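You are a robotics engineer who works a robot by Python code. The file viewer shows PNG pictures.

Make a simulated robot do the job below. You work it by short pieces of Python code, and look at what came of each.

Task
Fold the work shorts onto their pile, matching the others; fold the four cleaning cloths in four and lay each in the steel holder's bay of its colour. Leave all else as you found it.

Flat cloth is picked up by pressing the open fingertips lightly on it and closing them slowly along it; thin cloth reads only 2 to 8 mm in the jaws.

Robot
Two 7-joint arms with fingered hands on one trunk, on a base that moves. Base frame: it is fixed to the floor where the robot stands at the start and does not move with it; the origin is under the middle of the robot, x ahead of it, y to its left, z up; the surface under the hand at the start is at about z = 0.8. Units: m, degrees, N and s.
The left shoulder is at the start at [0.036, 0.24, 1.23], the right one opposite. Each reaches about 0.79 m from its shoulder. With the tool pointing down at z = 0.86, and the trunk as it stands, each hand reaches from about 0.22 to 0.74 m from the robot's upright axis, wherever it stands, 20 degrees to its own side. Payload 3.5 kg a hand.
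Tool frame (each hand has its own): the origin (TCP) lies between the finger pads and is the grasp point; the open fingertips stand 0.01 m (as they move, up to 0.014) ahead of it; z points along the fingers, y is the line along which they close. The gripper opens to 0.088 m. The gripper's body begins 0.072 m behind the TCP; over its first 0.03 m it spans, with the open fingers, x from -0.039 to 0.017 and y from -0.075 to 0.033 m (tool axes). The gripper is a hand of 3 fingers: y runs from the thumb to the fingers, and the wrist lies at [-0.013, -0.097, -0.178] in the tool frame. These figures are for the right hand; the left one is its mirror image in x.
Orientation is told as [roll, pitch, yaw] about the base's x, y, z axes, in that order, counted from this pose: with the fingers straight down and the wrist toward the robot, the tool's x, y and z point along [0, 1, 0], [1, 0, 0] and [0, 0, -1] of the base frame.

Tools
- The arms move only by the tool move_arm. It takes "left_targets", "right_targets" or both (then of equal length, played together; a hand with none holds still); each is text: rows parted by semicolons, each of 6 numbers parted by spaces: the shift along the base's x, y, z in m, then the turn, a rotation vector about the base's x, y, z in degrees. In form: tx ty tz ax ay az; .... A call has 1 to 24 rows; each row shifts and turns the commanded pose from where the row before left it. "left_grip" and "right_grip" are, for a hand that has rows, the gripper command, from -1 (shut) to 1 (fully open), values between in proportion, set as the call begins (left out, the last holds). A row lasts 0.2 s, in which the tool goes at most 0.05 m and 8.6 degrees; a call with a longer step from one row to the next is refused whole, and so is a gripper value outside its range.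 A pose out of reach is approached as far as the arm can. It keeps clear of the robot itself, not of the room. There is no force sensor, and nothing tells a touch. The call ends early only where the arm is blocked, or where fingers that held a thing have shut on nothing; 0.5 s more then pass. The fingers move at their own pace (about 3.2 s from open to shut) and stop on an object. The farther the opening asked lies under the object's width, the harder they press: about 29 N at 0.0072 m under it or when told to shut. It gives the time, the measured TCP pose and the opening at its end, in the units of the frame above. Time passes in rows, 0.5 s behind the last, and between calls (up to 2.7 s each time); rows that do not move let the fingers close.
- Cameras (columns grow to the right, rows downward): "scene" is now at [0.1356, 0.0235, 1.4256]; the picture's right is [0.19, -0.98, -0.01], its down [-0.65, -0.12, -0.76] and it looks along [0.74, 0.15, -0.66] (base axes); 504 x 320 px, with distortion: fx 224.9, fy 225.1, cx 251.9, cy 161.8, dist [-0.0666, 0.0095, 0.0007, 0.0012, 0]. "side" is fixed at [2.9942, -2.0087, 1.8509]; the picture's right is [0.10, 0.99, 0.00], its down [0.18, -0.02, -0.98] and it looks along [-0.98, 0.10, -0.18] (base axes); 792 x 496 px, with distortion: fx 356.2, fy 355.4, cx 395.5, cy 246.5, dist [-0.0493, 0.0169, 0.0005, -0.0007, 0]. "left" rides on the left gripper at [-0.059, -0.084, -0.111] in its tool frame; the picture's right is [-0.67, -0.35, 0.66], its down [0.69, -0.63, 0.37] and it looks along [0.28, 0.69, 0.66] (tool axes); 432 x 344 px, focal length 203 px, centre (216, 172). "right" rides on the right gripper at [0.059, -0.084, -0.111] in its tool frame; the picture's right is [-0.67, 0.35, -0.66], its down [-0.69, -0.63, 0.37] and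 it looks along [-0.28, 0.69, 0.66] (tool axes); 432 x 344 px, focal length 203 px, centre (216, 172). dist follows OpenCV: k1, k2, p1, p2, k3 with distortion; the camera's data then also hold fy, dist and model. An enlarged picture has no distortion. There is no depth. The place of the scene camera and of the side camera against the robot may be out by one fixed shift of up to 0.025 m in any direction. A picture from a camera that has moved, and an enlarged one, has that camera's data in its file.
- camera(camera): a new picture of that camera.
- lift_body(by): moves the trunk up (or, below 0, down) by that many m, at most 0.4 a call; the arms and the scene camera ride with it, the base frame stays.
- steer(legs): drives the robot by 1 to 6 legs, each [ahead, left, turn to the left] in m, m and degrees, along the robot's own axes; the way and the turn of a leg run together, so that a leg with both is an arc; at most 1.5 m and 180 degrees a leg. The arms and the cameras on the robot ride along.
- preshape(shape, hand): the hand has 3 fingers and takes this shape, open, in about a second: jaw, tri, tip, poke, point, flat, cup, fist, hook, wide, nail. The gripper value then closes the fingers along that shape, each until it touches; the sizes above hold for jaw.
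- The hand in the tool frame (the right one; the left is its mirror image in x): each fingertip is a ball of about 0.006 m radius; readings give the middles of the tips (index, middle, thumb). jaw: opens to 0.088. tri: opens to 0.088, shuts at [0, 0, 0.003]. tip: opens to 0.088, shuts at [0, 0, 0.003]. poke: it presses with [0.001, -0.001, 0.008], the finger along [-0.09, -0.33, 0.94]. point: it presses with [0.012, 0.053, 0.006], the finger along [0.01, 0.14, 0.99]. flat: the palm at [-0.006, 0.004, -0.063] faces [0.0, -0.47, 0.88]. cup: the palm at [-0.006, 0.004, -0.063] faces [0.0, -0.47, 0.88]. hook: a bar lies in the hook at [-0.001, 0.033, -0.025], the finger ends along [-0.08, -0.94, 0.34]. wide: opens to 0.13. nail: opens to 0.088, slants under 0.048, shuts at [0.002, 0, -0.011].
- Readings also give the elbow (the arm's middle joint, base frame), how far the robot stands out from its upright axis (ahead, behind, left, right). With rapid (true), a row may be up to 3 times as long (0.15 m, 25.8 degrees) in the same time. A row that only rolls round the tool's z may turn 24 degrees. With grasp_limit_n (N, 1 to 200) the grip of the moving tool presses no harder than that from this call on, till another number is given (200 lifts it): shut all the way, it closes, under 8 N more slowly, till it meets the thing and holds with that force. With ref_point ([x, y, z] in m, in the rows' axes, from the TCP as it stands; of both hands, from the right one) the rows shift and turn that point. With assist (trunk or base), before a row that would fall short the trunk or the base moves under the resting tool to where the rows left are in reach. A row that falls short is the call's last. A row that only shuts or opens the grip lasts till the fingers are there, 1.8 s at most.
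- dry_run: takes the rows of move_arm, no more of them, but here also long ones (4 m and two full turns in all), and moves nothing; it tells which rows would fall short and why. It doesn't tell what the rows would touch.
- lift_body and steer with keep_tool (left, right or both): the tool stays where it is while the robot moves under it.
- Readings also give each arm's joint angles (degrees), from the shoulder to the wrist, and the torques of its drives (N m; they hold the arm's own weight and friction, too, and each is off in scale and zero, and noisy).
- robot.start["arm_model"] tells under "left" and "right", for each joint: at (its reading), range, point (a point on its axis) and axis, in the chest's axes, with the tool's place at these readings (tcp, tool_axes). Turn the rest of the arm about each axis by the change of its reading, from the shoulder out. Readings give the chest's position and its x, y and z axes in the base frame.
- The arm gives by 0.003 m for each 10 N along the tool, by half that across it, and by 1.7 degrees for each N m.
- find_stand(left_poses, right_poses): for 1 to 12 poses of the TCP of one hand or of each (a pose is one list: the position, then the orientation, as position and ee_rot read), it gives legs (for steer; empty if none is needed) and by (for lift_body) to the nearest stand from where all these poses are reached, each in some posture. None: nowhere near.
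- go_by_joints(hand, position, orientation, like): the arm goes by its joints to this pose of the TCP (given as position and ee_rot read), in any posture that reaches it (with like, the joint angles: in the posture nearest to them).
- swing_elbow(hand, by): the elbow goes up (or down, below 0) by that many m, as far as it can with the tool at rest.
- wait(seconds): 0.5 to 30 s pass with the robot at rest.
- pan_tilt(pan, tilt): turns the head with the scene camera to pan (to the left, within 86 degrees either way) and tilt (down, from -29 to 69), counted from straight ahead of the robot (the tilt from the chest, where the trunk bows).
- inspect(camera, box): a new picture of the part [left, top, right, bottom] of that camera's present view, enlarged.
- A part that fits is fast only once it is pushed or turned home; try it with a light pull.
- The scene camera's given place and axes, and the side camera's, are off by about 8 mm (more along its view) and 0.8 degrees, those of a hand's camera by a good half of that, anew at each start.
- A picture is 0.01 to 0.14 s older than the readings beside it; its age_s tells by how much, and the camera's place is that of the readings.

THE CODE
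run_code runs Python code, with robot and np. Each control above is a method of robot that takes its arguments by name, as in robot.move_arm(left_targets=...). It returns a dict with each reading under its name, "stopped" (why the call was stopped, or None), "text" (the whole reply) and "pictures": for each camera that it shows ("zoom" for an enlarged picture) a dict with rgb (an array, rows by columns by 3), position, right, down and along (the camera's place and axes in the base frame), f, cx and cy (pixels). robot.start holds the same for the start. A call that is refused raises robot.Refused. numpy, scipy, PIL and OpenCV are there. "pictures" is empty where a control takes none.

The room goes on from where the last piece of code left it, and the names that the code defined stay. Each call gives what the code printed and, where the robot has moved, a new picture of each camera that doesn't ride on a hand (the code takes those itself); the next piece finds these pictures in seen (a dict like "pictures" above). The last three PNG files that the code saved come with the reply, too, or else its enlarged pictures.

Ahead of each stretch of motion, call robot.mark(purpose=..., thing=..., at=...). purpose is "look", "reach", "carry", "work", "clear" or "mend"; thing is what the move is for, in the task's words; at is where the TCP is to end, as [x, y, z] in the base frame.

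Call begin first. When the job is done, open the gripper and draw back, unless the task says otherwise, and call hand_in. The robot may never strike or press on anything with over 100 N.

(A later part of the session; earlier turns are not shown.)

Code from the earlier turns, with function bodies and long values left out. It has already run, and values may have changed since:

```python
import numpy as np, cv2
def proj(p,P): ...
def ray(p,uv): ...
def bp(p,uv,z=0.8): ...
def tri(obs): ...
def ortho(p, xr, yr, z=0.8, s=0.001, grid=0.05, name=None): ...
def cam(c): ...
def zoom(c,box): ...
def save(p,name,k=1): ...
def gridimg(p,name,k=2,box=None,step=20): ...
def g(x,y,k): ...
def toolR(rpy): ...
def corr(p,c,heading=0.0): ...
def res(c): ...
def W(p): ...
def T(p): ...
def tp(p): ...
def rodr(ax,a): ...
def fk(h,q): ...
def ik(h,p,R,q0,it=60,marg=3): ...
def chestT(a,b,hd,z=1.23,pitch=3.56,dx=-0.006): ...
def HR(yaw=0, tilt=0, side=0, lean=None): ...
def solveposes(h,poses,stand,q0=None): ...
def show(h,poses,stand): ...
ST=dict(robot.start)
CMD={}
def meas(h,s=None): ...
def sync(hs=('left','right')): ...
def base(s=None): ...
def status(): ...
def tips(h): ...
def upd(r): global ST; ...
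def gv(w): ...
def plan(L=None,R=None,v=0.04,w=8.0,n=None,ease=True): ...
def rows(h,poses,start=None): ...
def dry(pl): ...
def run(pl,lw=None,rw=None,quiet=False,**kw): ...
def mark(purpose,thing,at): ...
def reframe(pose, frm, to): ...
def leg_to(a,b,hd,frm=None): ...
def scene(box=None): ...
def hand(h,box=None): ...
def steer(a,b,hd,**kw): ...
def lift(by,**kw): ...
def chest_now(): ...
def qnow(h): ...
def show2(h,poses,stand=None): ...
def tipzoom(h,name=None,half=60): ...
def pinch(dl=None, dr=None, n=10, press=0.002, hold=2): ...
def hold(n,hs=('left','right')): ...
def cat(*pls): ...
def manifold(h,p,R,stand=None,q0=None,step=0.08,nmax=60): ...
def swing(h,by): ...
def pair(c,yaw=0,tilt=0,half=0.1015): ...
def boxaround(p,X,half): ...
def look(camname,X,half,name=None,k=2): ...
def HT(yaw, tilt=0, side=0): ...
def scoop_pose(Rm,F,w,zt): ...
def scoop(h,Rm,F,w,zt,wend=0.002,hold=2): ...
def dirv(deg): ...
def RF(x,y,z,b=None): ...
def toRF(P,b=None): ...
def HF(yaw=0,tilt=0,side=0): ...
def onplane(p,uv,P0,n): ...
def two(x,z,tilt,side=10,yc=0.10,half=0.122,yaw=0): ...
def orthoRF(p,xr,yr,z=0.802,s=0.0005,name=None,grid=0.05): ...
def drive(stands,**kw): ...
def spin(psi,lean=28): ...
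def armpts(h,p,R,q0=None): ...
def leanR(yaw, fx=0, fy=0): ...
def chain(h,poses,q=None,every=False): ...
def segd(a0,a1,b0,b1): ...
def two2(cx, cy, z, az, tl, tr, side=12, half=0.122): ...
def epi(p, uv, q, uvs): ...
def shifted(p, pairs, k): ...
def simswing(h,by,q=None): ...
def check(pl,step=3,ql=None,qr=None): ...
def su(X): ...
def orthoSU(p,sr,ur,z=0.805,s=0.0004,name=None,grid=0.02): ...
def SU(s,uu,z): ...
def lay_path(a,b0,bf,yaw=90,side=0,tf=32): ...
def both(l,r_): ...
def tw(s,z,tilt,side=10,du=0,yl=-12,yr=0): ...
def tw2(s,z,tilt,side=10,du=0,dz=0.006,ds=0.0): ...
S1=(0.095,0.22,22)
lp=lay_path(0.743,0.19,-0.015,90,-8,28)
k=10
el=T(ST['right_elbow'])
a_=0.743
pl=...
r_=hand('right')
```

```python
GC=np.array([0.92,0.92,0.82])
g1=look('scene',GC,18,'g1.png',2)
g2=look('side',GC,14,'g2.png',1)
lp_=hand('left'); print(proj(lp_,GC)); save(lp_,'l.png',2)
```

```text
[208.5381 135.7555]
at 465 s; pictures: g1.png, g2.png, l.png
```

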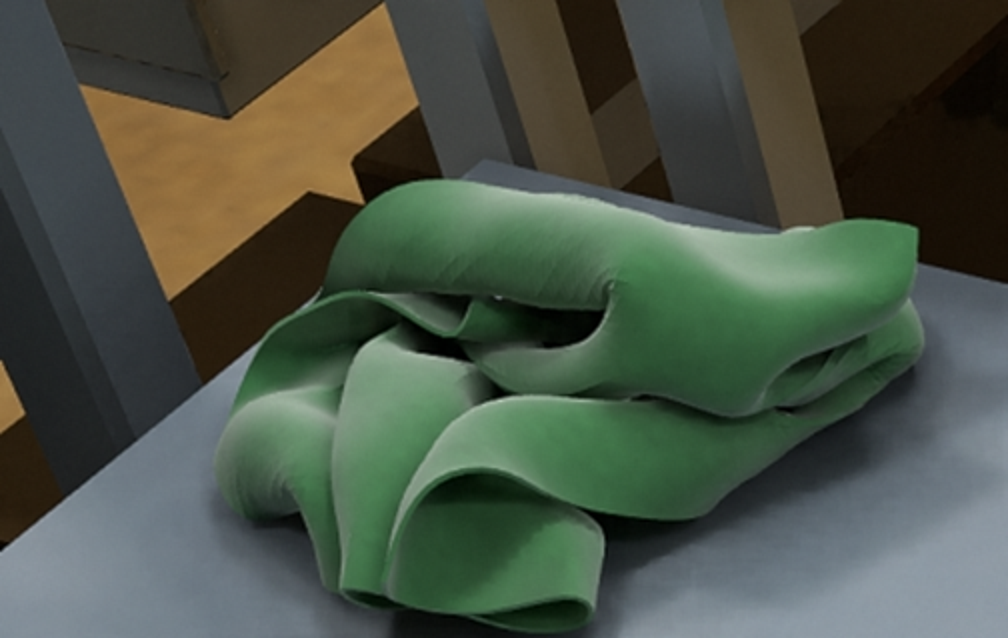

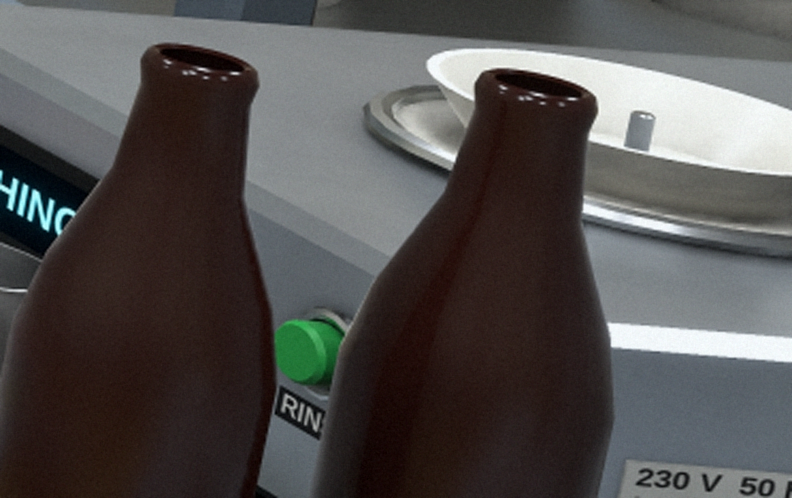

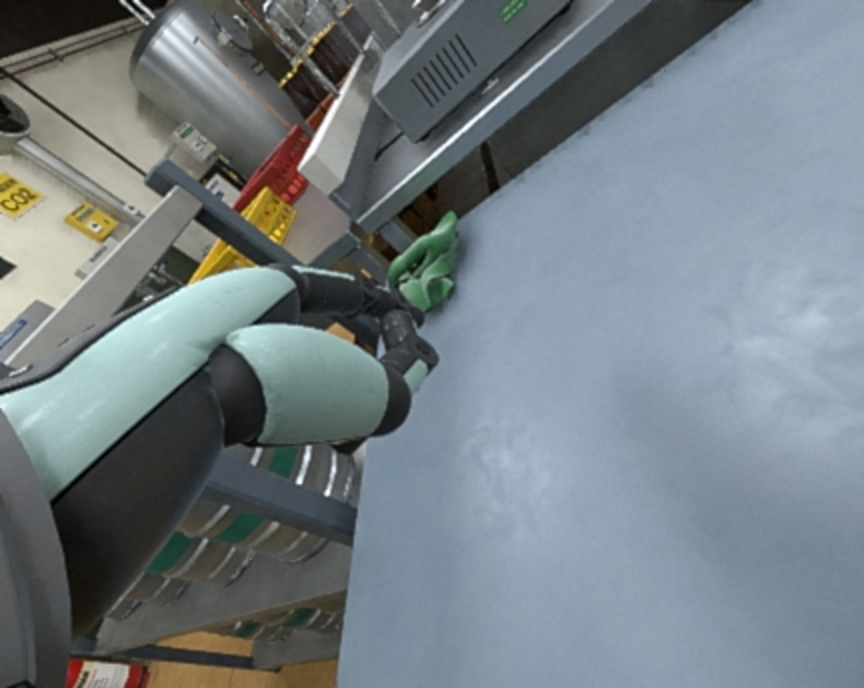

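```python
g1=look('scene',GC+[-0.01,0,-0.005],22,'g1.png',2)
g3=look('left',GC,36,'g3.png',2)
g4=look('right',GC,24,'g4.png',2)
```

```text
at 465 s; pictures: g1.png, g3.png, g4.png
```

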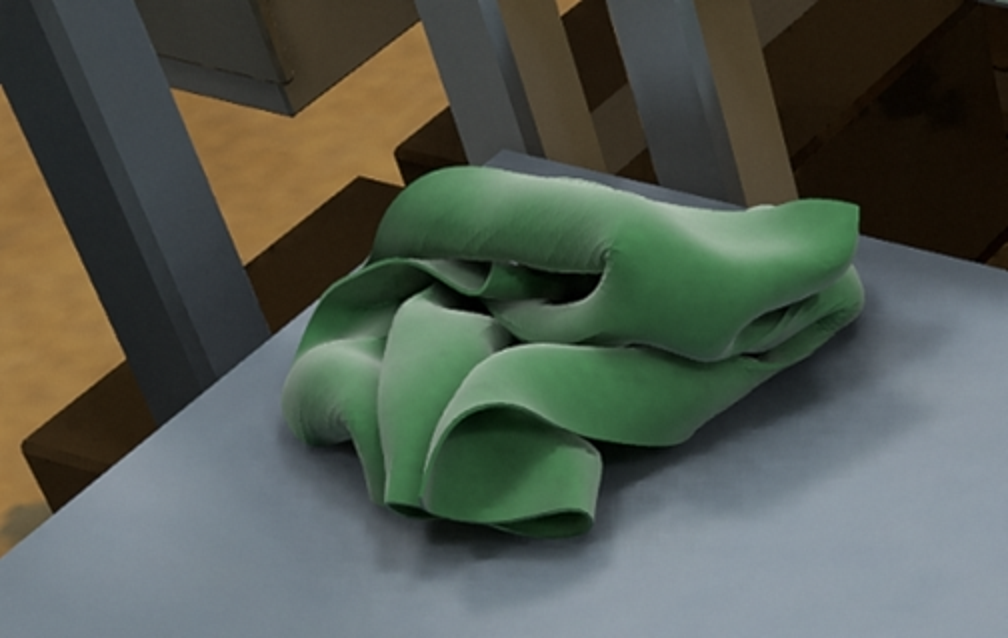

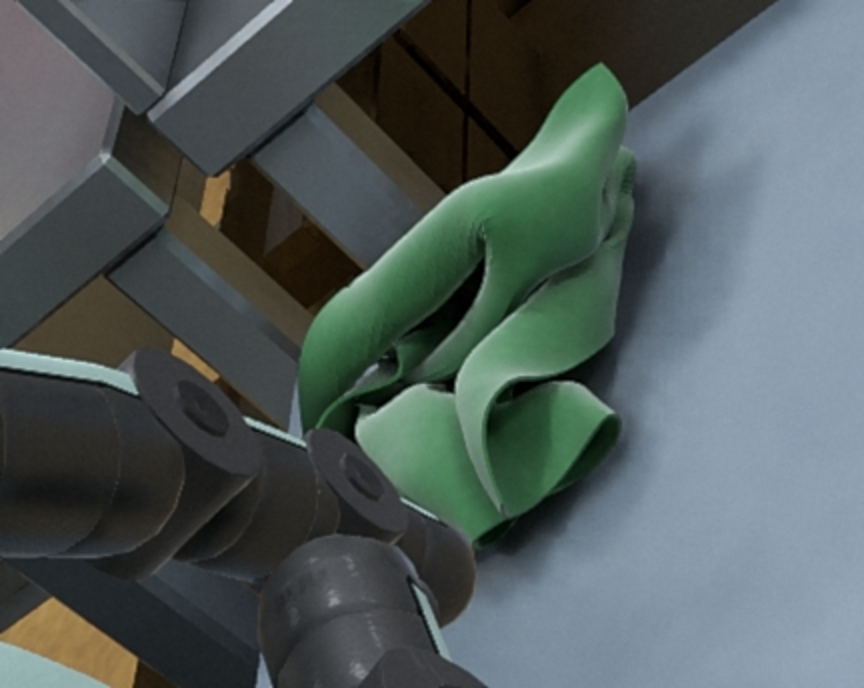

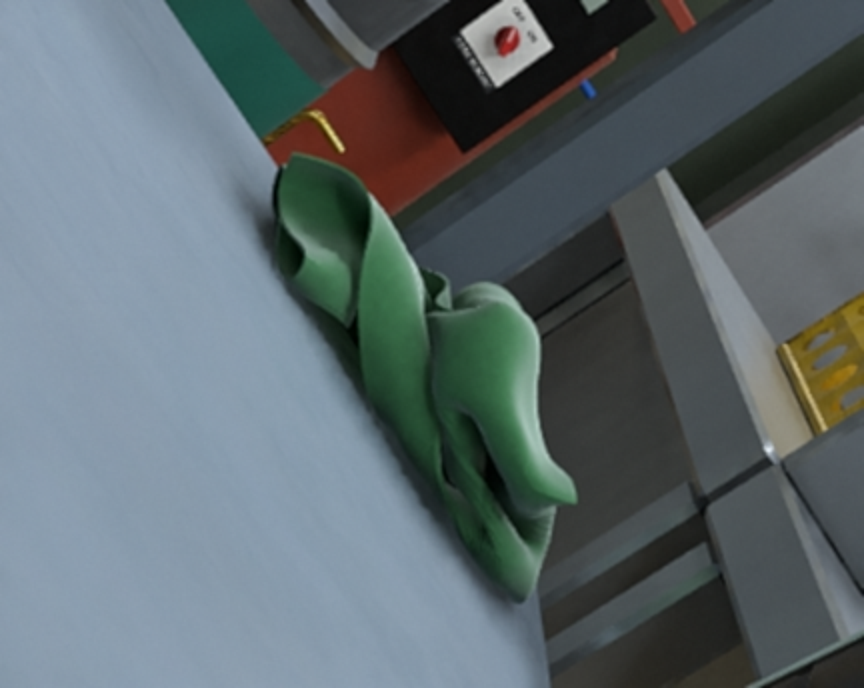

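```python
def tri2(obs):
    X,e=tri([(p,g(x,y,2)) for p,x,y in obs]); return X.round(3),e
print('tip',tri2([(g1,858,205),(g3,601,65),(g4,577,500)]))
print('tip hand cams',tri2([(g3,601,65),(g4,577,500)]))
print('loop R',tri2([(g1,594,518),(g3,618,420),(g4,292,278)]))
print('loop L',tri2([(g1,425,500),(g3,505,520),(g4,293,155)]))
print('arch',tri2([(g1,490,405),(g3,497,392),(g4,372,200)]))
print('foldend',tri2([(g1,685,440),(g3,612,335),(g4,362,400)]))
TA=tri2([(g1,858,205),(g3,601,65),(g4,577,500)])[0]
t1=look('scene',TA+[-0.01,0.01,-0.01],9,'g1.png',2)
t3=look('left',TA+[-0.01,0.01,-0.01],14,'g3.png',2)
t4=look('right',TA+[-0.01,0.01,-0.01],10,'g4.png',2)
```

```text
tip (array([0.97 , 0.834, 0.842]), [array([-0.7, -2.9]), array([1. , 0.2]), array([-1.6,  0. ])])
tip hand cams (array([0.97 , 0.835, 0.842]), [array([-0.3, -0.4]), array([-0.5, -0. ])])
loop R (array([0.857, 0.864, 0.801]), [array([-1.4, -1.3]), array([1.7, 0.8]), array([0.4, 0.2])])
loop L (array([0.826, 0.895, 0.818]), [array([-3.9, -2.4]), array([-0. , -4.9]), array([-4.6,  1. ])])
arch (array([0.853, 0.883, 0.834]), [array([-0.5, -4.5]), array([0.9, 0.3]), array([-2.7, -0.1])])
foldend (array([0.907, 0.868, 0.796]), [array([-1.3, -1.7]), array([1.6, 0.7]), array([0.1, 0.1])])
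at 465 s; pictures: g1.png, g3.png, g4.png
```

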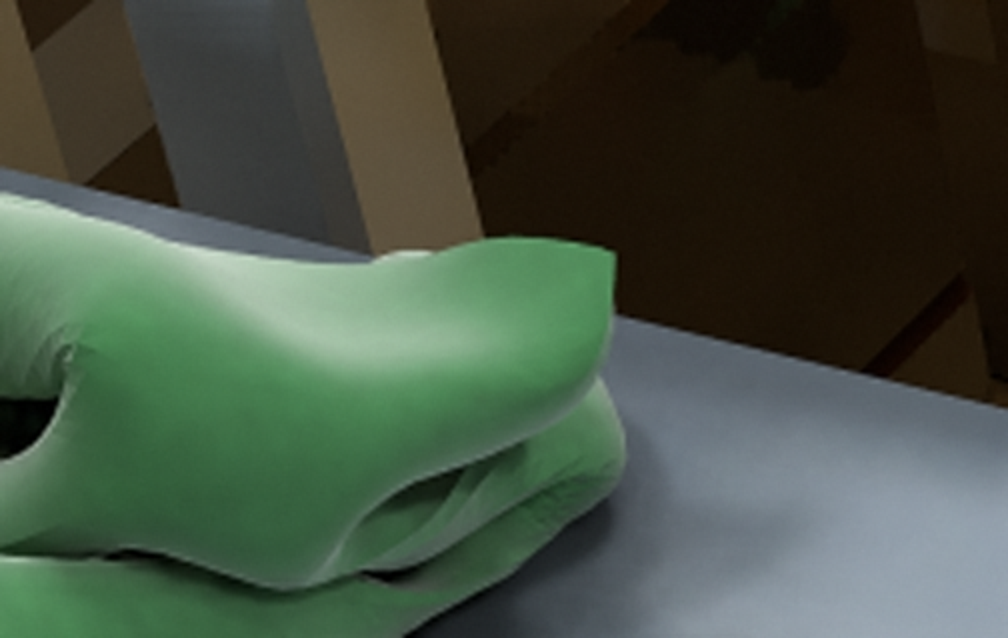

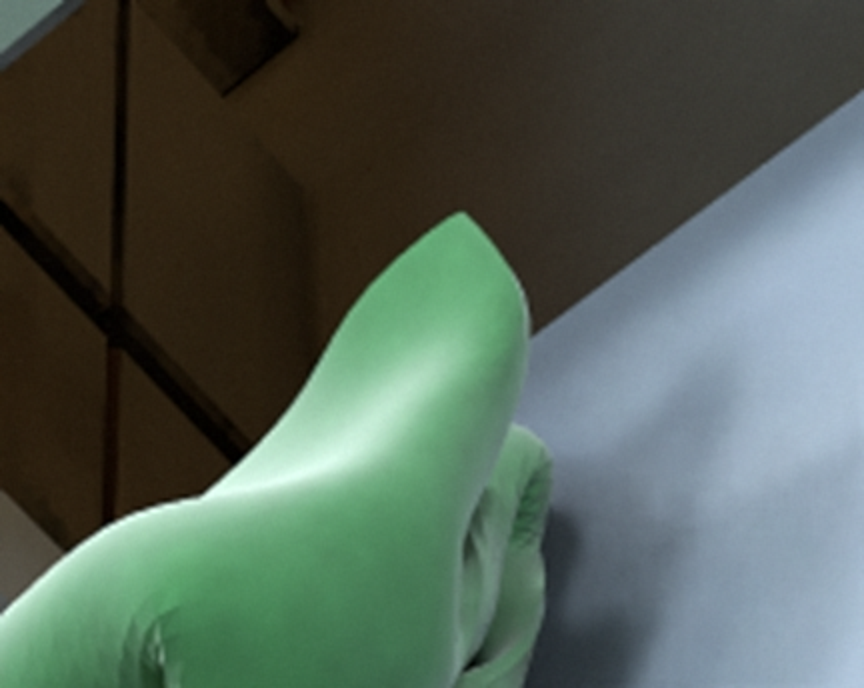

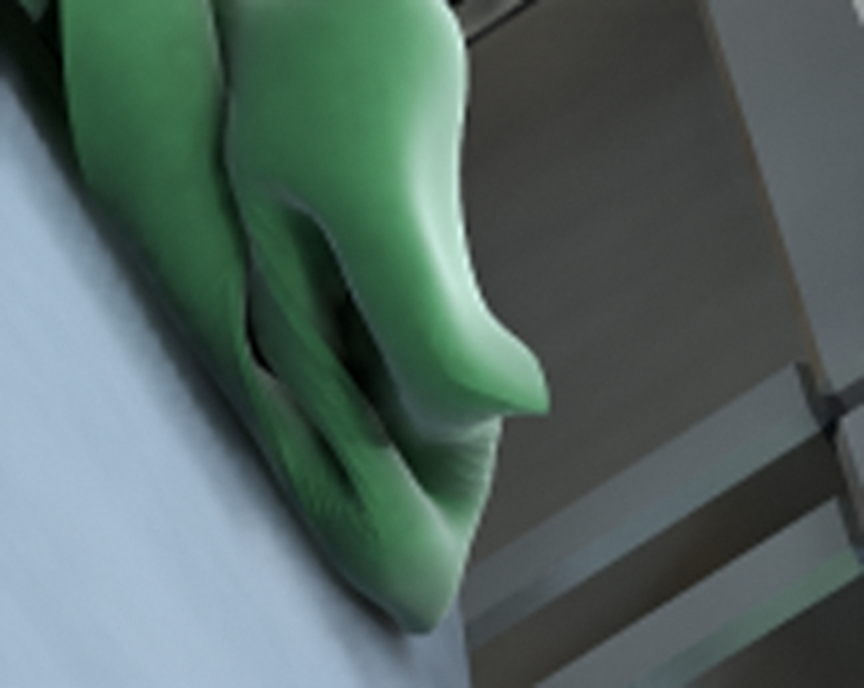

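```python
print({k:v for k,v in ST.items() if k not in ('text','pictures')})
c,Rc=chest_now(); print(c,Rc)
q,e,P=armpts('left',*CMD['left'],qnow('left')); print(np.round(P,3), np.linalg.norm(P[3]-P[1]),np.linalg.norm(P[5]-P[3]))
for j in robot.start['arm_model']['left']['joints'] if isinstance(robot.start['arm_model']['left'],dict) and 'joints' in robot.start['arm_model']['left'] else [robot.start['arm_model']['left']]: print(j)
```

```text
{'stopped': None, 't': 465.5, 'left_position': [0.6984, 0.5625, 0.99], 'left_ee_rot': [-5.3, -9.9, 0.6], 'left_grip_width': 0.0806, 'left_shape': 'point', 'left_fingertips': [[-0.0104, 0.0532, 0.0002], [0.0086, -0.0055, -0.0477], [-0.015, 0.0257, -0.0231]], 'left_joint angles': [66.2, 89.0, -57.7, 108.6, 80.7, -50.7, 59.5], 'left_joint torques': [8.55, 7.4, 6.73, 0.23, -0.08, 0.29, -0.06], 'left_elbow': [0.31, 0.713, 1.175], 'right_position': [0.6984, -0.253, 0.8945], 'right_ee_rot': [-6.2, -20.0, 73.5], 'right_grip_width': 0.0273, 'right_shape': 'jaw', 'right_fingertips': [[0.0054, 0.0187, 0.0029], [-0.0092, 0.0184, 0.0029], [-0.0009, -0.0202, 0.0041]], 'right_joint angles': [28.5, 61.3, 6.7, 59.1, 144.8, -108.2, -53.2], 'right_joint torques': [8.72, 14.16, 4.23, 2.7, 0.54, 0.26, 0.03], 'right_elbow': [0.379, -0.292, 1.012], 'trunk travel left (down, up)': [-0.215, 0.239], 'robot x, y, heading': [0.1607, 0.1853, 5.0], 'stands out': [0.63, 0.26, 0.58, 0.67], 'chest position': [0.1802, 0.186, 1.138], 'chest axes': [[0.9843, 0.0864, -0.1542], [-0.0874, 0.9962, 0.0004], [0.1536, 0.0131, 0.988]], 'head pan, tilt': [0.0, 48.0], 'arm_model': {'left': {'at': [22.4, 40.95, 1.54, 120.52, 76.41, -119.14, 64.27], 'range': [[-66.0, 170.0], [-23.0, 147.0], [-147.0, 147.0], [2.0, 144.0], [-164.0, 164.0], [-164.0, 164.0], [-172.0, 172.0]], 'point':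 [[0.0376, 0.1718, 0.0013], [0.0452, 0.2387, 0.0028], [0.0768, 0.2962, -0.0594], [0.1771, 0.4275, -0.1934], [0.2555, 0.4051, -0.1428], [0.3749, 0.3269, -0.0108], [0.4107, 0.327, -0.0525]], 'axis': [[0.0006, -0.955, -0.2965], [0.9239, -0.1129, 0.3657], [-0.35, -0.6357, 0.688], [0.1795, -0.7664, -0.6168], [-0.6142, 0.4025, -0.6788], [-0.9175, -0.3761, -0.1297], [-0.6518, -0.0013, 0.7584]], 'slides': [False, False, False, False, False, False, False], 'tcp': [0.483, 0.3145, -0.1821], 'tool_axes': [[-0.0004, 1.0, 0.0014], [0.9979, 0.0003, 0.0642], [0.0642, 0.0014, -0.9979]]}, 'right': {'at': [19.27, -5.51, -10.53, 119.09, 30.1, -122.1, 53.06], 'range': [[-66.0, 170.0], [-23.0, 147.0], [-147.0, 147.0], [2.0, 144.0], [-164.0, 164.0], [-164.0, 164.0], [-172.0, 172.0]], 'point': [[0.0376, -0.1742, 0.0009], [0.0442, -0.2413, 0.0019], [0.0718, -0.2312, -0.0835], [0.1625, -0.1995, -0.2733], [0.2416, -0.1757, -0.2245], [0.3662, -0.1394, -0.0799], [0.402, -0.1393, -0.1216]], 'axis': [[-0.0005, -0.9556, 0.2946], [-0.9434, -0.0973, -0.3172], [0.3063, 0.1122, -0.9453], [0.2978, -0.9545, -0.0168], [0.6412, 0.1869, 0.7442], [0.8509, -0.5206, 0.0697], [0.6503, 0.0005, -0.7597]], 'slides': [False, False, False, False, False, False, False], 'tcp': [0.474, -0.1266, -0.2513], 'tool_axes': [[0.0002, 1.0, 0.0008], [0.9981, -0.0002, 0.0621], [0.0621, 0.0008, -0.9981]]}}, "left joints allow a turn about the tool's z of": [120.0, -80.0], "right joints allow a turn about the tool's z of": [180.0, -50.0], 'stopped in leg 1': "the robot was blocked (the scanner: something stands in the base's way); the commanded pose is now the measured one", 'stopped in row 2 (left hand)': 'the held thing left the tool; the commanded pose is now the measured one'}
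[0.1159 0.2316 1.138 ] [[ 0.9128 -0.3829  0.1426]
 [ 0.3784  0.9238  0.0587]
 [-0.1542  0.0004  0.988 ]]
[[0.057 0.171 1.134]
 [0.077 0.235 1.142]
 [0.105 0.32  1.152]
 [0.197 0.51  1.174]
 [0.288 0.48  1.167]
 [0.445 0.367 1.147]
 [0.485 0.36  1.109]] 0.3025579627662098 0.2873949438916617
{'at': [22.4, 40.95, 1.54, 120.52, 76.41, -119.14, 64.27], 'range': [[-66.0, 170.0], [-23.0, 147.0], [-147.0, 147.0], [2.0, 144.0], [-164.0, 164.0], [-164.0, 164.0], [-172.0, 172.0]], 'point': [[0.0376, 0.1718, 0.0013], [0.0452, 0.2387, 0.0028], [0.0768, 0.2962, -0.0594], [0.1771, 0.4275, -0.1934], [0.2555, 0.4051, -0.1428], [0.3749, 0.3269, -0.0108], [0.4107, 0.327, -0.0525]], 'axis': [[0.0006, -0.955, -0.2965], [0.9239, -0.1129, 0.3657], [-0.35, -0.6357, 0.688], [0.1795, -0.7664, -0.6168], [-0.6142, 0.4025, -0.6788], [-0.9175, -0.3761, -0.1297], [-0.6518, -0.0013, 0.7584]], 'slides': [False, False, False, False, False, False, False], 'tcp': [0.483, 0.3145, -0.1821], 'tool_axes': [[-0.0004, 1.0, 0.0014], [0.9979, 0.0003, 0.0642], [0.0642, 0.0014, -0.9979]]}
at 465 s; pictures: none, as the robot has not moved
```

```python
c,Rc=chest_now()
p0,R0=CMD['right']
Rw=[(p0+[-0.01,0.01,0.06],HT(88,19,-4)),(RF(0.56,-0.12,1.0),HF(58,18,0))]
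pl=plan(R=Rw,v=0.04); check(pl,4)
mark('clear','red cleaning cloth',Rw[-1][0])
run(pl,quiet=True)
S2=(0.098,0.61,-22)
mark('reach','green cleaning cloth',RF(0.57,0.33,0.99,S2))
upd(robot.preshape(shape='jaw',hand='left'))
drive([S2])
t1=look('scene',TA+[-0.04,0.05,-0.015],22,'g1.png',2)
t4=look('right',TA+[-0.03,0.03,-0.01],24,'g4.png',2)
l=hand('left'); print(proj(l,TA)); t3=look('left',TA,40,'g3.png',2)
```

```text
0 d 0.819 arms 0.85 L 0.000 [ 66.  89. -58. 108.  81. -50.  59.] [0.2  0.51 1.17] R 0.000 [  29.   63.    6.   61.  146. -108.  -50.] [ 0.18 -0.5   1.02]
4 d 0.773 arms 0.80 L 0.000 [ 66.  89. -58. 108.  81. -50.  59.] [0.2  0.51 1.17] R 0.000 [  25.   68.    8.   77.  145. -100.  -37.] [ 0.16 -0.51  1.04]
8 d 0.674 arms 0.70 L 0.000 [ 66.  89. -58. 108.  81. -50.  59.] [0.2  0.51 1.17] R 0.000 [ 29.  66.   2.  94. 133. -86. -23.] [ 0.17 -0.51  1.03]
12 d 0.520 arms 0.55 L 0.000 [ 66.  89. -58. 108.  81. -50.  59.] [0.2  0.51 1.17] R 0.000 [ 47.  56. -17. 103. 110. -75.  -1.] [ 0.25 -0.46  1.02]
14 d 0.449 arms 0.47 L 0.000 [ 66.  89. -58. 108.  81. -50.  59.] [0.2  0.51 1.17] R 0.000 [ 55.  49. -25. 101. 100. -73.   8.] [ 0.29 -0.42  1.02]
t 473.5 base [  0.091   0.603 -20.4  ] chest z 1.1377 stopped None
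  left [0.7399 0.7202 0.9895] off [0. 0. 0.] 0.0deg w 0.0869 elbow [0.451 1.02  1.175] q [66.2, 89.2, -57.7, 108.7, 80.7, -50.7, 59.5]
  right [0.5777 0.3025 0.9995] off [0. 0. 0.] 0.0deg w 0.0273 elbow [0.22  0.114 1.023] q [54.8, 48.6, -24.6, 101.4, 100.0, -74.2, 8.0]
[172.6772 245.3009]
at 473 s; pictures: scene, side, g1.png, g4.png, g3.png
```

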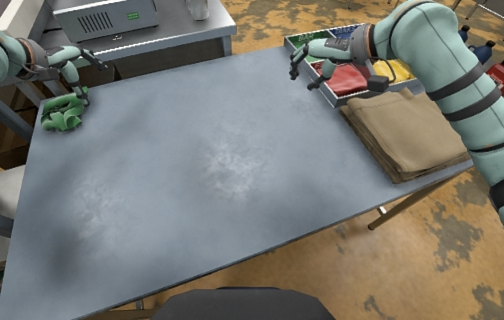

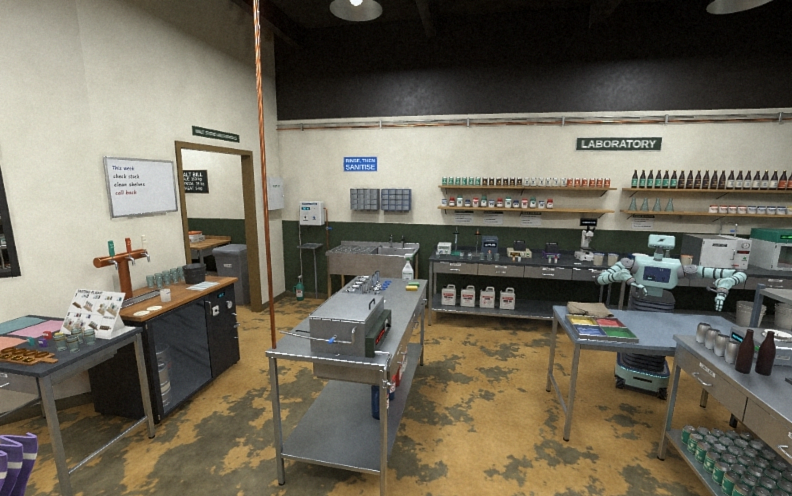

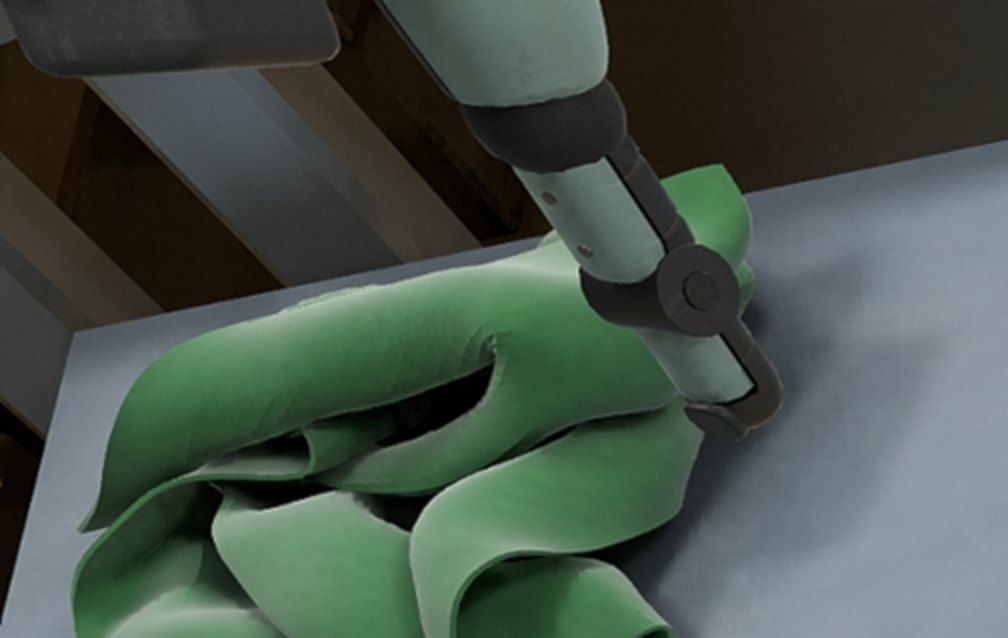

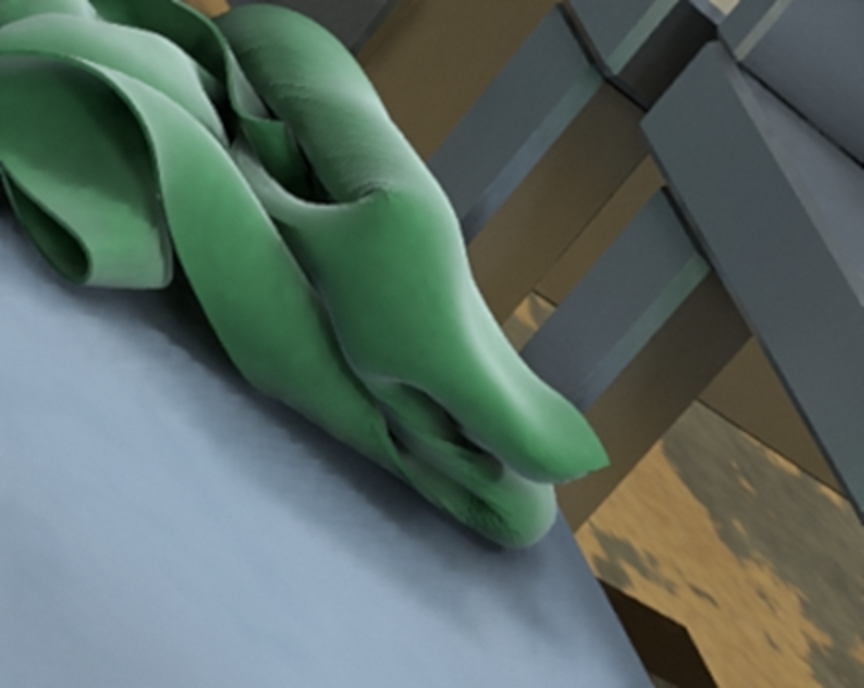

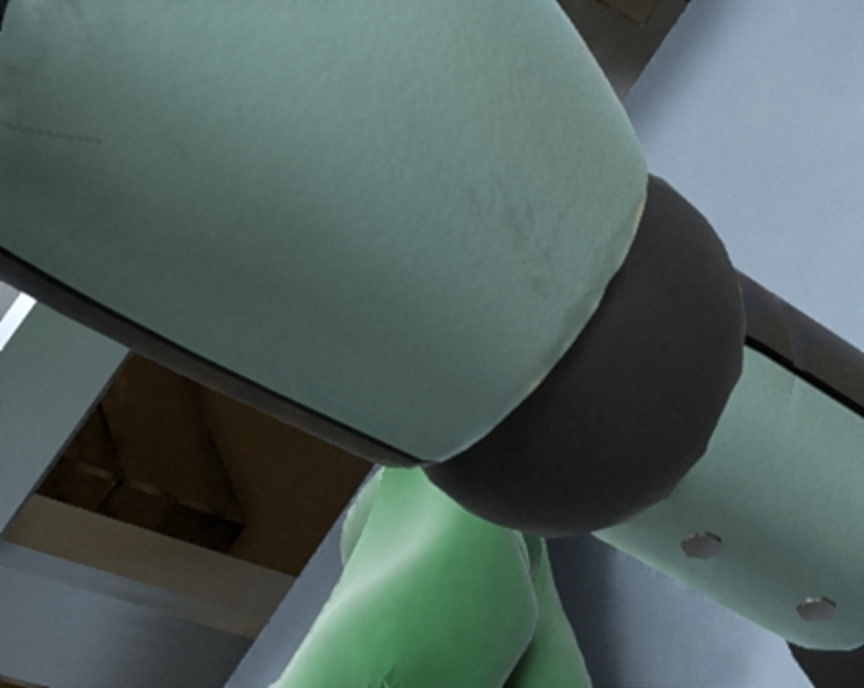

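```python
X,e=tri([(t1,g(722,165,2)),(t4,g(609,462,2))]); print(X.round(4),e)
X2,e=tri([(g3,g(601,65,2)),(g4,g(577,500,2)),(t4,g(609,462,2))]); print(X2.round(4),e)
c,Rc=chest_now()
for yaw,tilt,side in [(0,15,0),(0,20,0),(0,25,0),(0,30,0),(0,35,0),(-20,25,0),(-20,30,0),(-20,30,-15),(10,25,0),(0,25,15),(0,25,-15)]:
    R=HT(yaw,tilt,side); p=np.array([0.966,0.845,0.837])
    d=robot.dry_run(left_targets=rows('left',[(p,R)]))
    q,e,P=armpts('left',p,R)
    print(yaw,tilt,side,'%.3f'%e,np.degrees(q).round(),d['text'][:110].replace('\n',' | '))
```

```text
[0.9738 0.8383 0.8374] [array([-2.1, -9.3]), array([-8.7,  1.3])]
[0.9708 0.8339 0.8424] [array([ 0.4, -1.7]), array([0.3, 1.1]), array([-3. , -2.2])]
0 15 0 0.024 [ 72.  40. -71.   5. 109. -25.  -2.] left hand would fall short: row 1 (row 1: the arm is stretched; short by 0.017 m and 2.0 degrees; the last pos
0 20 0 0.005 [ 71.  43. -65.  11.  94. -18.   6.] left hand would fall short: row 1 (row 1: the arm is stretched; short by 0.008 m and 1.0 degrees; the last pos
0 25 0 0.000 [ 68.  46. -69.  18.  75. -11.  26.] every row is in reach | left fingertips at the last pose, as now bent (base frame): [[1.216, 0.497, 0.855], [1.2
0 30 0 0.000 [ 63.  48. -58.  26.  26. -10.  66.] every row is in reach | left fingertips at the last pose, as now bent (base frame): [[1.215, 0.498, 0.859], [1.2
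0 35 0 0.000 [ 57.  45. -39.  29.  -6. -10.  80.] every row is in reach | left fingertips at the last pose, as now bent (base frame): [[1.213, 0.498, 0.862], [1.2
-20 25 0 0.042 [ 66.  40. -14.   5. 115. -34. -65.] left hand would fall short: row 1 (row 1: the arm is stretched; short by 0.024 m and 1.0 degrees; the last pos
-20 30 0 0.035 [  71.   42. -143.    5.   64.   33.   78.] left hand would fall short: row 1 (row 1: the arm is stretched; short by 0.019 m and 1.0 degrees; the last pos
-20 30 -15 0.065 [ 63.  41.  -5.   6. 127. -46. -65.] left hand would fall short: row 1 (row 1: the arm is stretched; short by 0.043 m and 3.0 degrees; the last pos
10 25 0 0.000 [ 68.  44. -61.  22.  35. -24.  69.] every row is in reach | left fingertips at the last pose, as now bent (base frame): [[1.219, 0.504, 0.855], [1.2
0 25 15 0.000 [ 68.  43. -64.  22.  30. -24.  61.] every row is in reach | left fingertips at the last pose, as now bent (base frame): [[1.216, 0.495, 0.853], [1.2
0 25 -15 0.011 [  72.   42. -144.    7.   62.   21.  108.] left hand would fall short: row 1 (row 1: the arm is stretched; short by 0.01 m and 1.0 degrees; the last pose
at 473 s; pictures: scene, side
```

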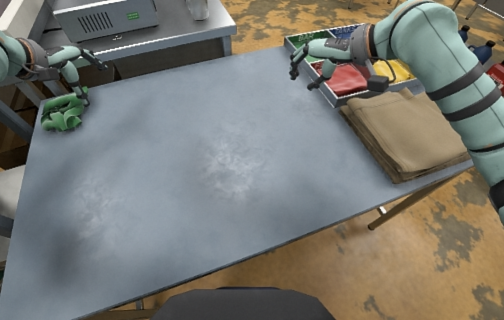

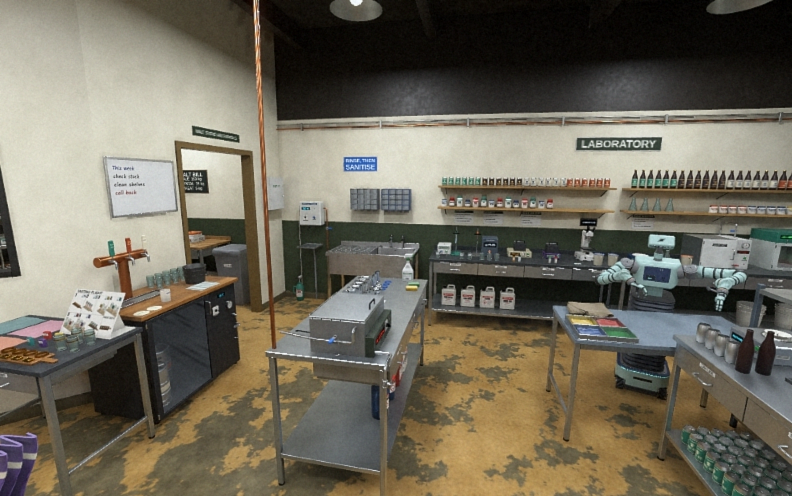

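```python
G2=lambda L:[g(x,y,2) for x,y in L]
for nm,pts,poly4,poly4n in [('upper',[(575,85),(555,108),(540,135)],[(577,500),(572,478),(555,455),(543,430),(538,390)],[(609,462),(590,425),(565,398),(540,378),(515,345)]),('right',[(618,85),(627,105)],[(577,500),(560,505),(545,503),(530,500)],[(609,462),(580,475),(555,483),(530,478)])]:
    for px in pts:
        A,e=epi(g3,g(*px,2),g4,G2(poly4)); B,e2=epi(g3,g(*px,2),t4,G2(poly4n))
        print(nm,((A-X2)*1000).round(),round(e,1),((B-X2)*1000).round(),round(e2,1))
```

```text
upper [-6.  9.  2.] 0.0 [-11.   8.   4.] 0.0
upper [-8. 18.  1.] 0.1 [-8. 18.  1.] 0.1
upper [-16.  25.   0.] 0.1 [-21.  23.   2.] 1.4
right [-4. -0. -7.] 0.2 [-3.  0. -8.] 0.1
right [ -9.   0. -12.] 0.3 [ -8.   1. -13.] 0.1
at 473 s; pictures: none, as the robot has not moved
```

```python
nb=np.array([0.77,0.40,-0.50]); Gp=np.array([0.956,0.849,0.835])
c,Rc=chest_now(); sh=RF(*armpts('left',*CMD['left'])[2][1]); print(sh)
res=[]
for yaw in range(0,71,10):
  for tilt in range(-20,31,5):
    for side in range(-50,21,10):
        R=HT(yaw,tilt,side); wr=Gp+R@np.array([0.013,-0.097,-0.178]); d=np.linalg.norm(wr-sh)
        if d<0.592: res.append((R[:,1]@nb,yaw,tilt,side,d,R[:,2].round(2)))
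res.sort(key=lambda x:-x[0])
for r in res[:14]:
    R=HT(*r[1:4]); q,e,P=armpts('left',Gp,R)
    print(np.round(r[:5],3),r[5],'%.3f'%e,np.degrees(q).round())
for o in [(15,20,0),(20,20,0),(20,20,-10),(25,15,-20),(30,15,-20),(30,10,-30)]:
    R=HT(*o); wr=Gp+R@np.array([0.013,-0.097,-0.178]); q,e,P=armpts('left',Gp,R)
    print(o,round(R[:,1]@nb,2),np.linalg.norm(wr-sh).round(3),'%.3f'%e,np.degrees(q).round())
```

```text
[0.2462 0.8011 1.1413]
[  0.906  60.    -20.    -50.      0.591] [ 0.5  -0.63 -0.59] 0.001 [ 66.  44. -48.  11.  97. -29.  71.]
[  0.89   50.    -10.    -50.      0.589] [ 0.49 -0.61 -0.63] 0.000 [ 63.  47. -49.  19.  92. -23.  67.]
[  0.871  60.    -15.    -50.      0.585] [ 0.54 -0.58 -0.61] 0.000 [ 62.  49. -50.  26.  71. -27.  99.]
[  0.849  50.     -5.    -50.      0.582] [ 0.54 -0.55 -0.64] 0.000 [ 60.  50. -51.  29.  62. -21.  97.]
[  0.848  50.     -5.    -40.      0.589] [ 0.44 -0.47 -0.76] 0.000 [ 67.  46. -52.  19.  72. -31.  84.]
[  0.847  40.      0.    -50.      0.587] [ 0.49 -0.59 -0.64] 0.000 [ 61.  49. -53.  23.  97. -14.  54.]
[  0.847  40.      0.    -40.      0.589] [ 0.41 -0.49 -0.77] 0.000 [ 66.  47. -52.  17.  85. -25.  62.]
[  0.836  70.    -20.    -50.      0.583] [ 0.6  -0.54 -0.59] 0.000 [ 62.  49. -47.  29.  60. -33. 119.]
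[  0.83  60.   -10.   -50.     0.58] [ 0.58 -0.51 -0.63] 0.000 [ 60.  49. -47.  32.  51. -30. 117.]
[  0.828  60.    -10.    -40.      0.59 ] [ 0.47 -0.46 -0.75] 0.000 [ 69.  43. -51.  13.  69. -36.  95.]
[  0.801  50.      0.    -50.      0.577] [ 0.59 -0.49 -0.64] 0.000 [ 57.  50. -44.  35.  38. -24. 116.]
[  0.801  50.      0.    -40.      0.583] [ 0.49 -0.41 -0.77] 0.000 [ 63.  49. -52.  29.  53. -33. 105.]
[  0.799  40.      5.    -50.      0.581] [ 0.55 -0.54 -0.64] 0.000 [ 58.  51. -52.  31.  51. -12.  97.]
[  0.798  40.      5.    -40.      0.582] [ 0.47 -0.44 -0.76] 0.000 [ 62.  50. -54.  29.  57. -24.  91.]
(15, 20, 0) 0.63 0.586 0.000 [ 69.  45. -62.  25.  44. -33.  70.]
(20, 20, 0) 0.64 0.588 0.000 [ 70.  42. -63.  20.  42. -36.  75.]
(20, 20, -10) 0.64 0.582 0.000 [ 66.  48. -59.  29.  41. -31.  80.]
(25, 15, -20) 0.71 0.585 0.000 [ 66.  49. -58.  27.  55. -28.  75.]
(30, 15, -20) 0.71 0.584 0.000 [ 66.  48. -58.  28.  47. -33.  87.]
(30, 10, -30) 0.77 0.586 0.000 [ 65.  49. -57.  24.  68. -24.  69.]
at 473 s; pictures: none, as the robot has not moved
```

```python
Rg=HT(25,15,-15); Gp=np.array([0.956,0.849,0.835])
pre=Gp-Rg[:,2]*0.025+[0,0,0.012]
pl=plan(L=[(np.array([0.87,0.805,0.945]),HT(8,14,-12)),(pre,Rg)],v=[0.04,0.025])
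check(pl,2); t=dry(pl)['text']
mark('reach','green cleaning cloth (raised corner)',Gp)
if t.startswith('every'): run(pl,lw=0.04)
t1=look('scene',TA+[-0.02,0.02,0.01],20,'g1.png',2)
t4=look('right',TA+[-0.01,0.01,0.01],20,'g4.png',2)
t3=look('left',TA+[-0.01,0.01,0.01],60,'g3.png',2)
```

```text
0 d 0.467 arms 0.49 L 0.000 [ 65.  88. -58. 105.  79. -50.  61.] [0.2  0.52 1.17] R 0.000 [ 55.  48. -25. 101. 100. -74.   8.] [ 0.29 -0.41  1.02]
2 d 0.535 arms 0.55 L 0.000 [ 64.  83. -58.  91.  70. -49.  72.] [0.22 0.51 1.15] R 0.000 [ 55.  48. -25. 101. 100. -74.   8.] [ 0.29 -0.41  1.02]
4 d 0.590 arms 0.57 L 0.000 [ 63.  75. -58.  78.  61. -51.  84.] [0.24 0.49 1.12] R 0.000 [ 55.  48. -25. 101. 100. -74.   8.] [ 0.29 -0.41  1.02]
6 d 0.634 arms 0.59 L 0.000 [ 64.  68. -59.  63.  58. -47.  84.] [0.27 0.47 1.1 ] R 0.000 [ 55.  48. -25. 101. 100. -74.   8.] [ 0.29 -0.41  1.02]
8 d 0.668 arms 0.59 L 0.000 [ 66.  58. -60.  46.  53. -42.  84.] [0.3  0.44 1.08] R 0.000 [ 55.  48. -25. 101. 100. -74.   8.] [ 0.29 -0.41  1.02]
9 d 0.675 arms 0.59 L 0.000 [ 66.  56. -60.  41.  52. -41.  84.] [0.3  0.43 1.07] R 0.000 [ 55.  48. -25. 101. 100. -74.   8.] [ 0.29 -0.41  1.02]
10 rows; dry: every row is in reach
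left fingertips at the last pose, as now bent (base frame): [[1.207, 0.53, 0.881], [1.207, 0.544, 0.878], [1.111, 0.519, 0.857]]
t 476.4 base [  0.091   0.602 -20.4  ] chest z 1.1377 stopped None
  left [0.9471 0.8518 0.8706] off [-0.4 -0.3  0.3] 0.1deg w 0.0389 elbow [0.52  0.904 1.072] q [65.2, 56.7, -57.2, 43.5, 51.3, -42.8, 85.0]
  right [0.5775 0.3015 0.9993] off [-0.2 -1.  -0.2] 0.1deg w 0.0273 elbow [0.219 0.114 1.023] q [54.8, 48.6, -24.5, 101.5, 99.9, -74.1, 8.0]
at 476 s; pictures: scene, side, g1.png, g4.png, g3.png
```

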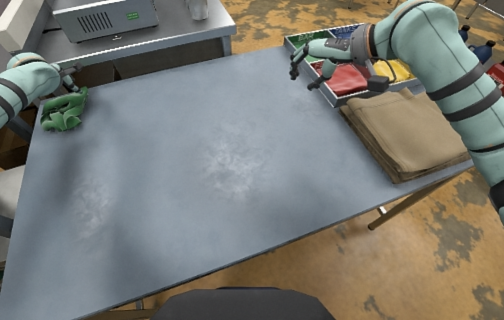

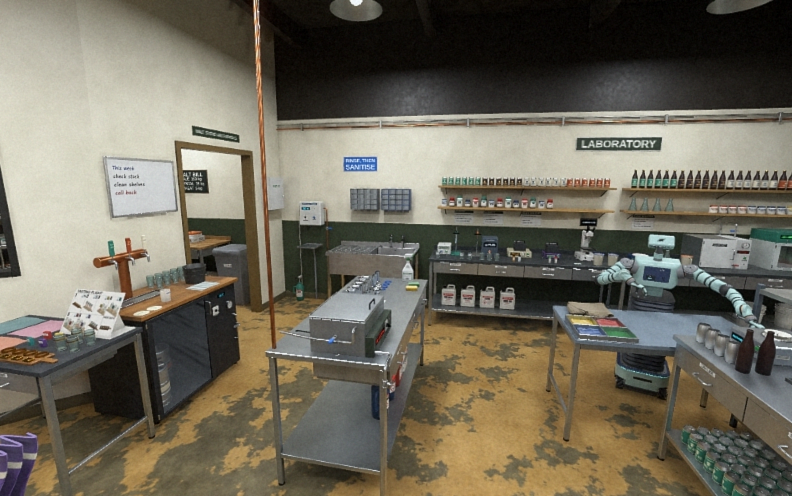

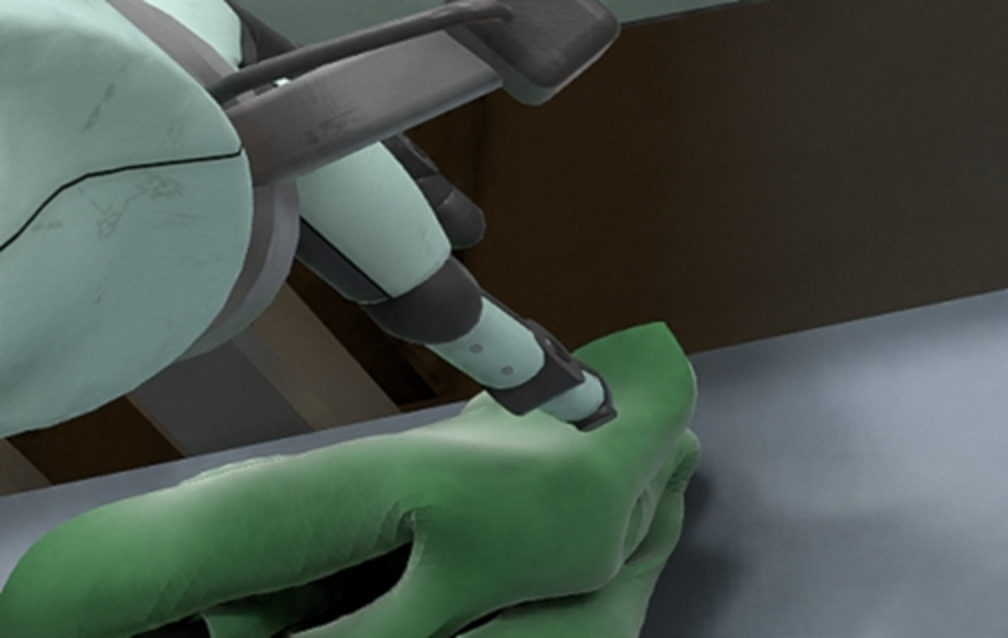

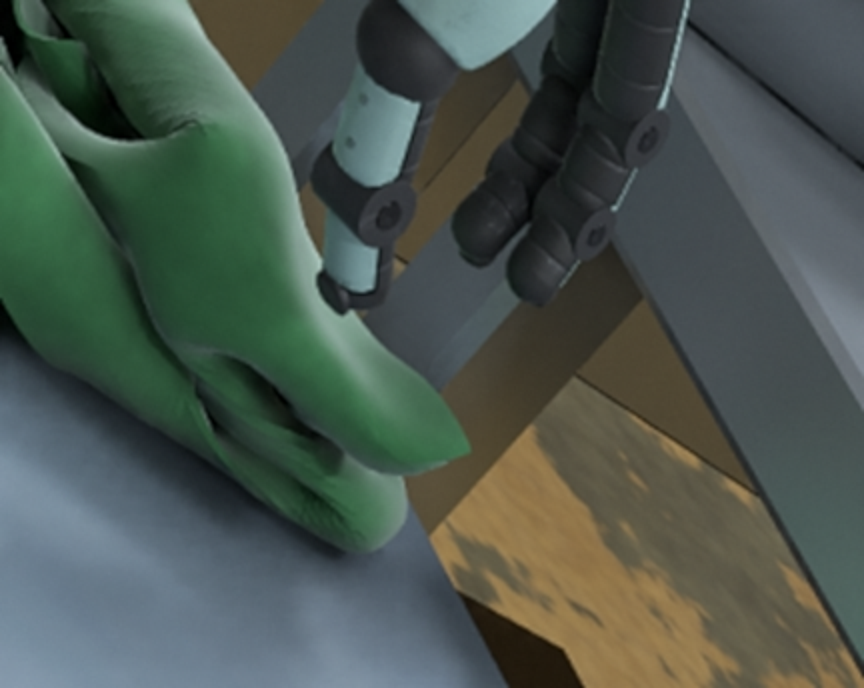

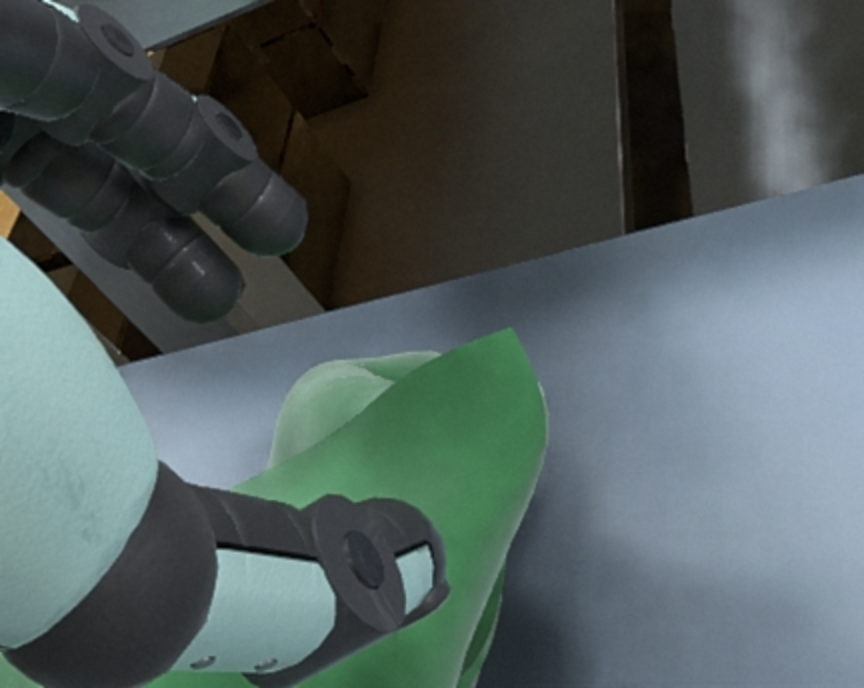

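```python
tl=tips('left'); print(tl.round(4))
for nm,p in (('t1',t1),('t4',t4),('t3',t3)): print(nm,[((proj(p,x)+0.5)*2).round() for x in tl])
o4=shifted(t4,[(tl[0],(535,275)),(tl[1],(483,232)),(tl[2],(357,280))],2)
o3=shifted(t3,[(tl[0],(268,217)),(tl[1],(200,282)),(tl[2],(395,555))],2)
o1=shifted(t1,[(tl[0],(460,222)),(tl[2],(587,398))],2)
print(o4,o3,o1)
Xc,e=tri([(t4,g(471,450,2)-o4),(t3,g(513,328,2)-o3),(t1,g(665,322,2)-o1)]); print(Xc.round(4),e)
pL,RL=meas('left'); print('tool',(RL.T@(Xc-pL)).round(4))
for px in [(460,346),(400,378),(340,425),(280,465)]:
    A,e=epi(t3,g(*px,2)-o3,t4,[x-o4 for x in G2([(471,450),(450,410),(420,375),(385,345),(355,315),(320,260),(298,190)])]); print('up',((A-Xc)*1000).round(),round(e,1))
for px in [(530,360),(546,405)]:
    A,e=epi(t3,g(*px,2)-o3,t4,[x-o4 for x in G2([(471,450),(440,466),(410,473),(380,470)])]); print('rt',((A-Xc)*1000).round(),round(e,1))
```

```text
[[0.9736 0.859  0.875 ]
 [0.966  0.8707 0.8716]
 [0.9257 0.8394 0.8616]]
t1 [array([439., 177.]), array([386., 224.]), array([570., 350.])]
t4 [array([527., 247.]), array([468., 202.]), array([350., 251.])]
t3 [array([279., 203.]), array([216., 275.]), array([410., 533.])]
[ 5.004  14.5165] [-6.9454  7.1995] [ 9.4279 23.1718]
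[0.9669 0.8334 0.8474] [array([ 1.7, -0.7]), array([-3.4,  0.2]), array([3.4, 2. ])]
tool [-0.018   0.0031  0.0306]
up [-1.  7. -0.] 0.2
up [-4. 17. -1.] 0.1
up [-9. 28. -3.] 0.2
up [-13.  39.  -4.] 0.1
rt [-4. -2. -3.] 0.1
rt [-8. -3. -8.] 0.2
at 476 s; pictures: none, as the robot has not moved
```

```python
Rg=HT(27,12,-18); Gp=np.array([0.9555,0.8445,0.8355])
pl=plan(L=[(np.array([0.954,0.847,0.853]),Rg),(Gp,Rg)],v=0.012)
t=dry(pl)['text']
if t.startswith('every'): run(pl)
t1=look('scene',TA+[-0.02,0.02,0.0],16,'g1.png',2)
t4=look('right',TA+[-0.01,0.01,0.0],16,'g4.png',2)
t3=look('left',TA+[-0.015,0.01,0.0],60,'g3.png',2)
```

```text
5 rows; dry: every row is in reach
left fingertips at the last pose, as now bent (base frame): [[1.191, 0.517, 0.839], [1.189, 0.53, 0.835], [1.14, 0.512, 0.829]]
t 478.5 base [  0.091   0.602 -20.4  ] chest z 1.1377 stopped None
  left [0.9553 0.8443 0.8358] off [-0.2 -0.2  0.3] 0.3deg w 0.0389 elbow [0.53  0.858 1.056] q [67.4, 47.4, -56.4, 25.5, 56.8, -34.1, 73.4]
  right [0.5773 0.3016 0.9994] off [-0.3 -0.9 -0.1] 0.1deg w 0.0273 elbow [0.219 0.114 1.023] q [54.8, 48.6, -24.5, 101.6, 99.9, -74.1, 8.1]
at 478 s; pictures: scene, side, g1.png, g4.png, g3.png
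```

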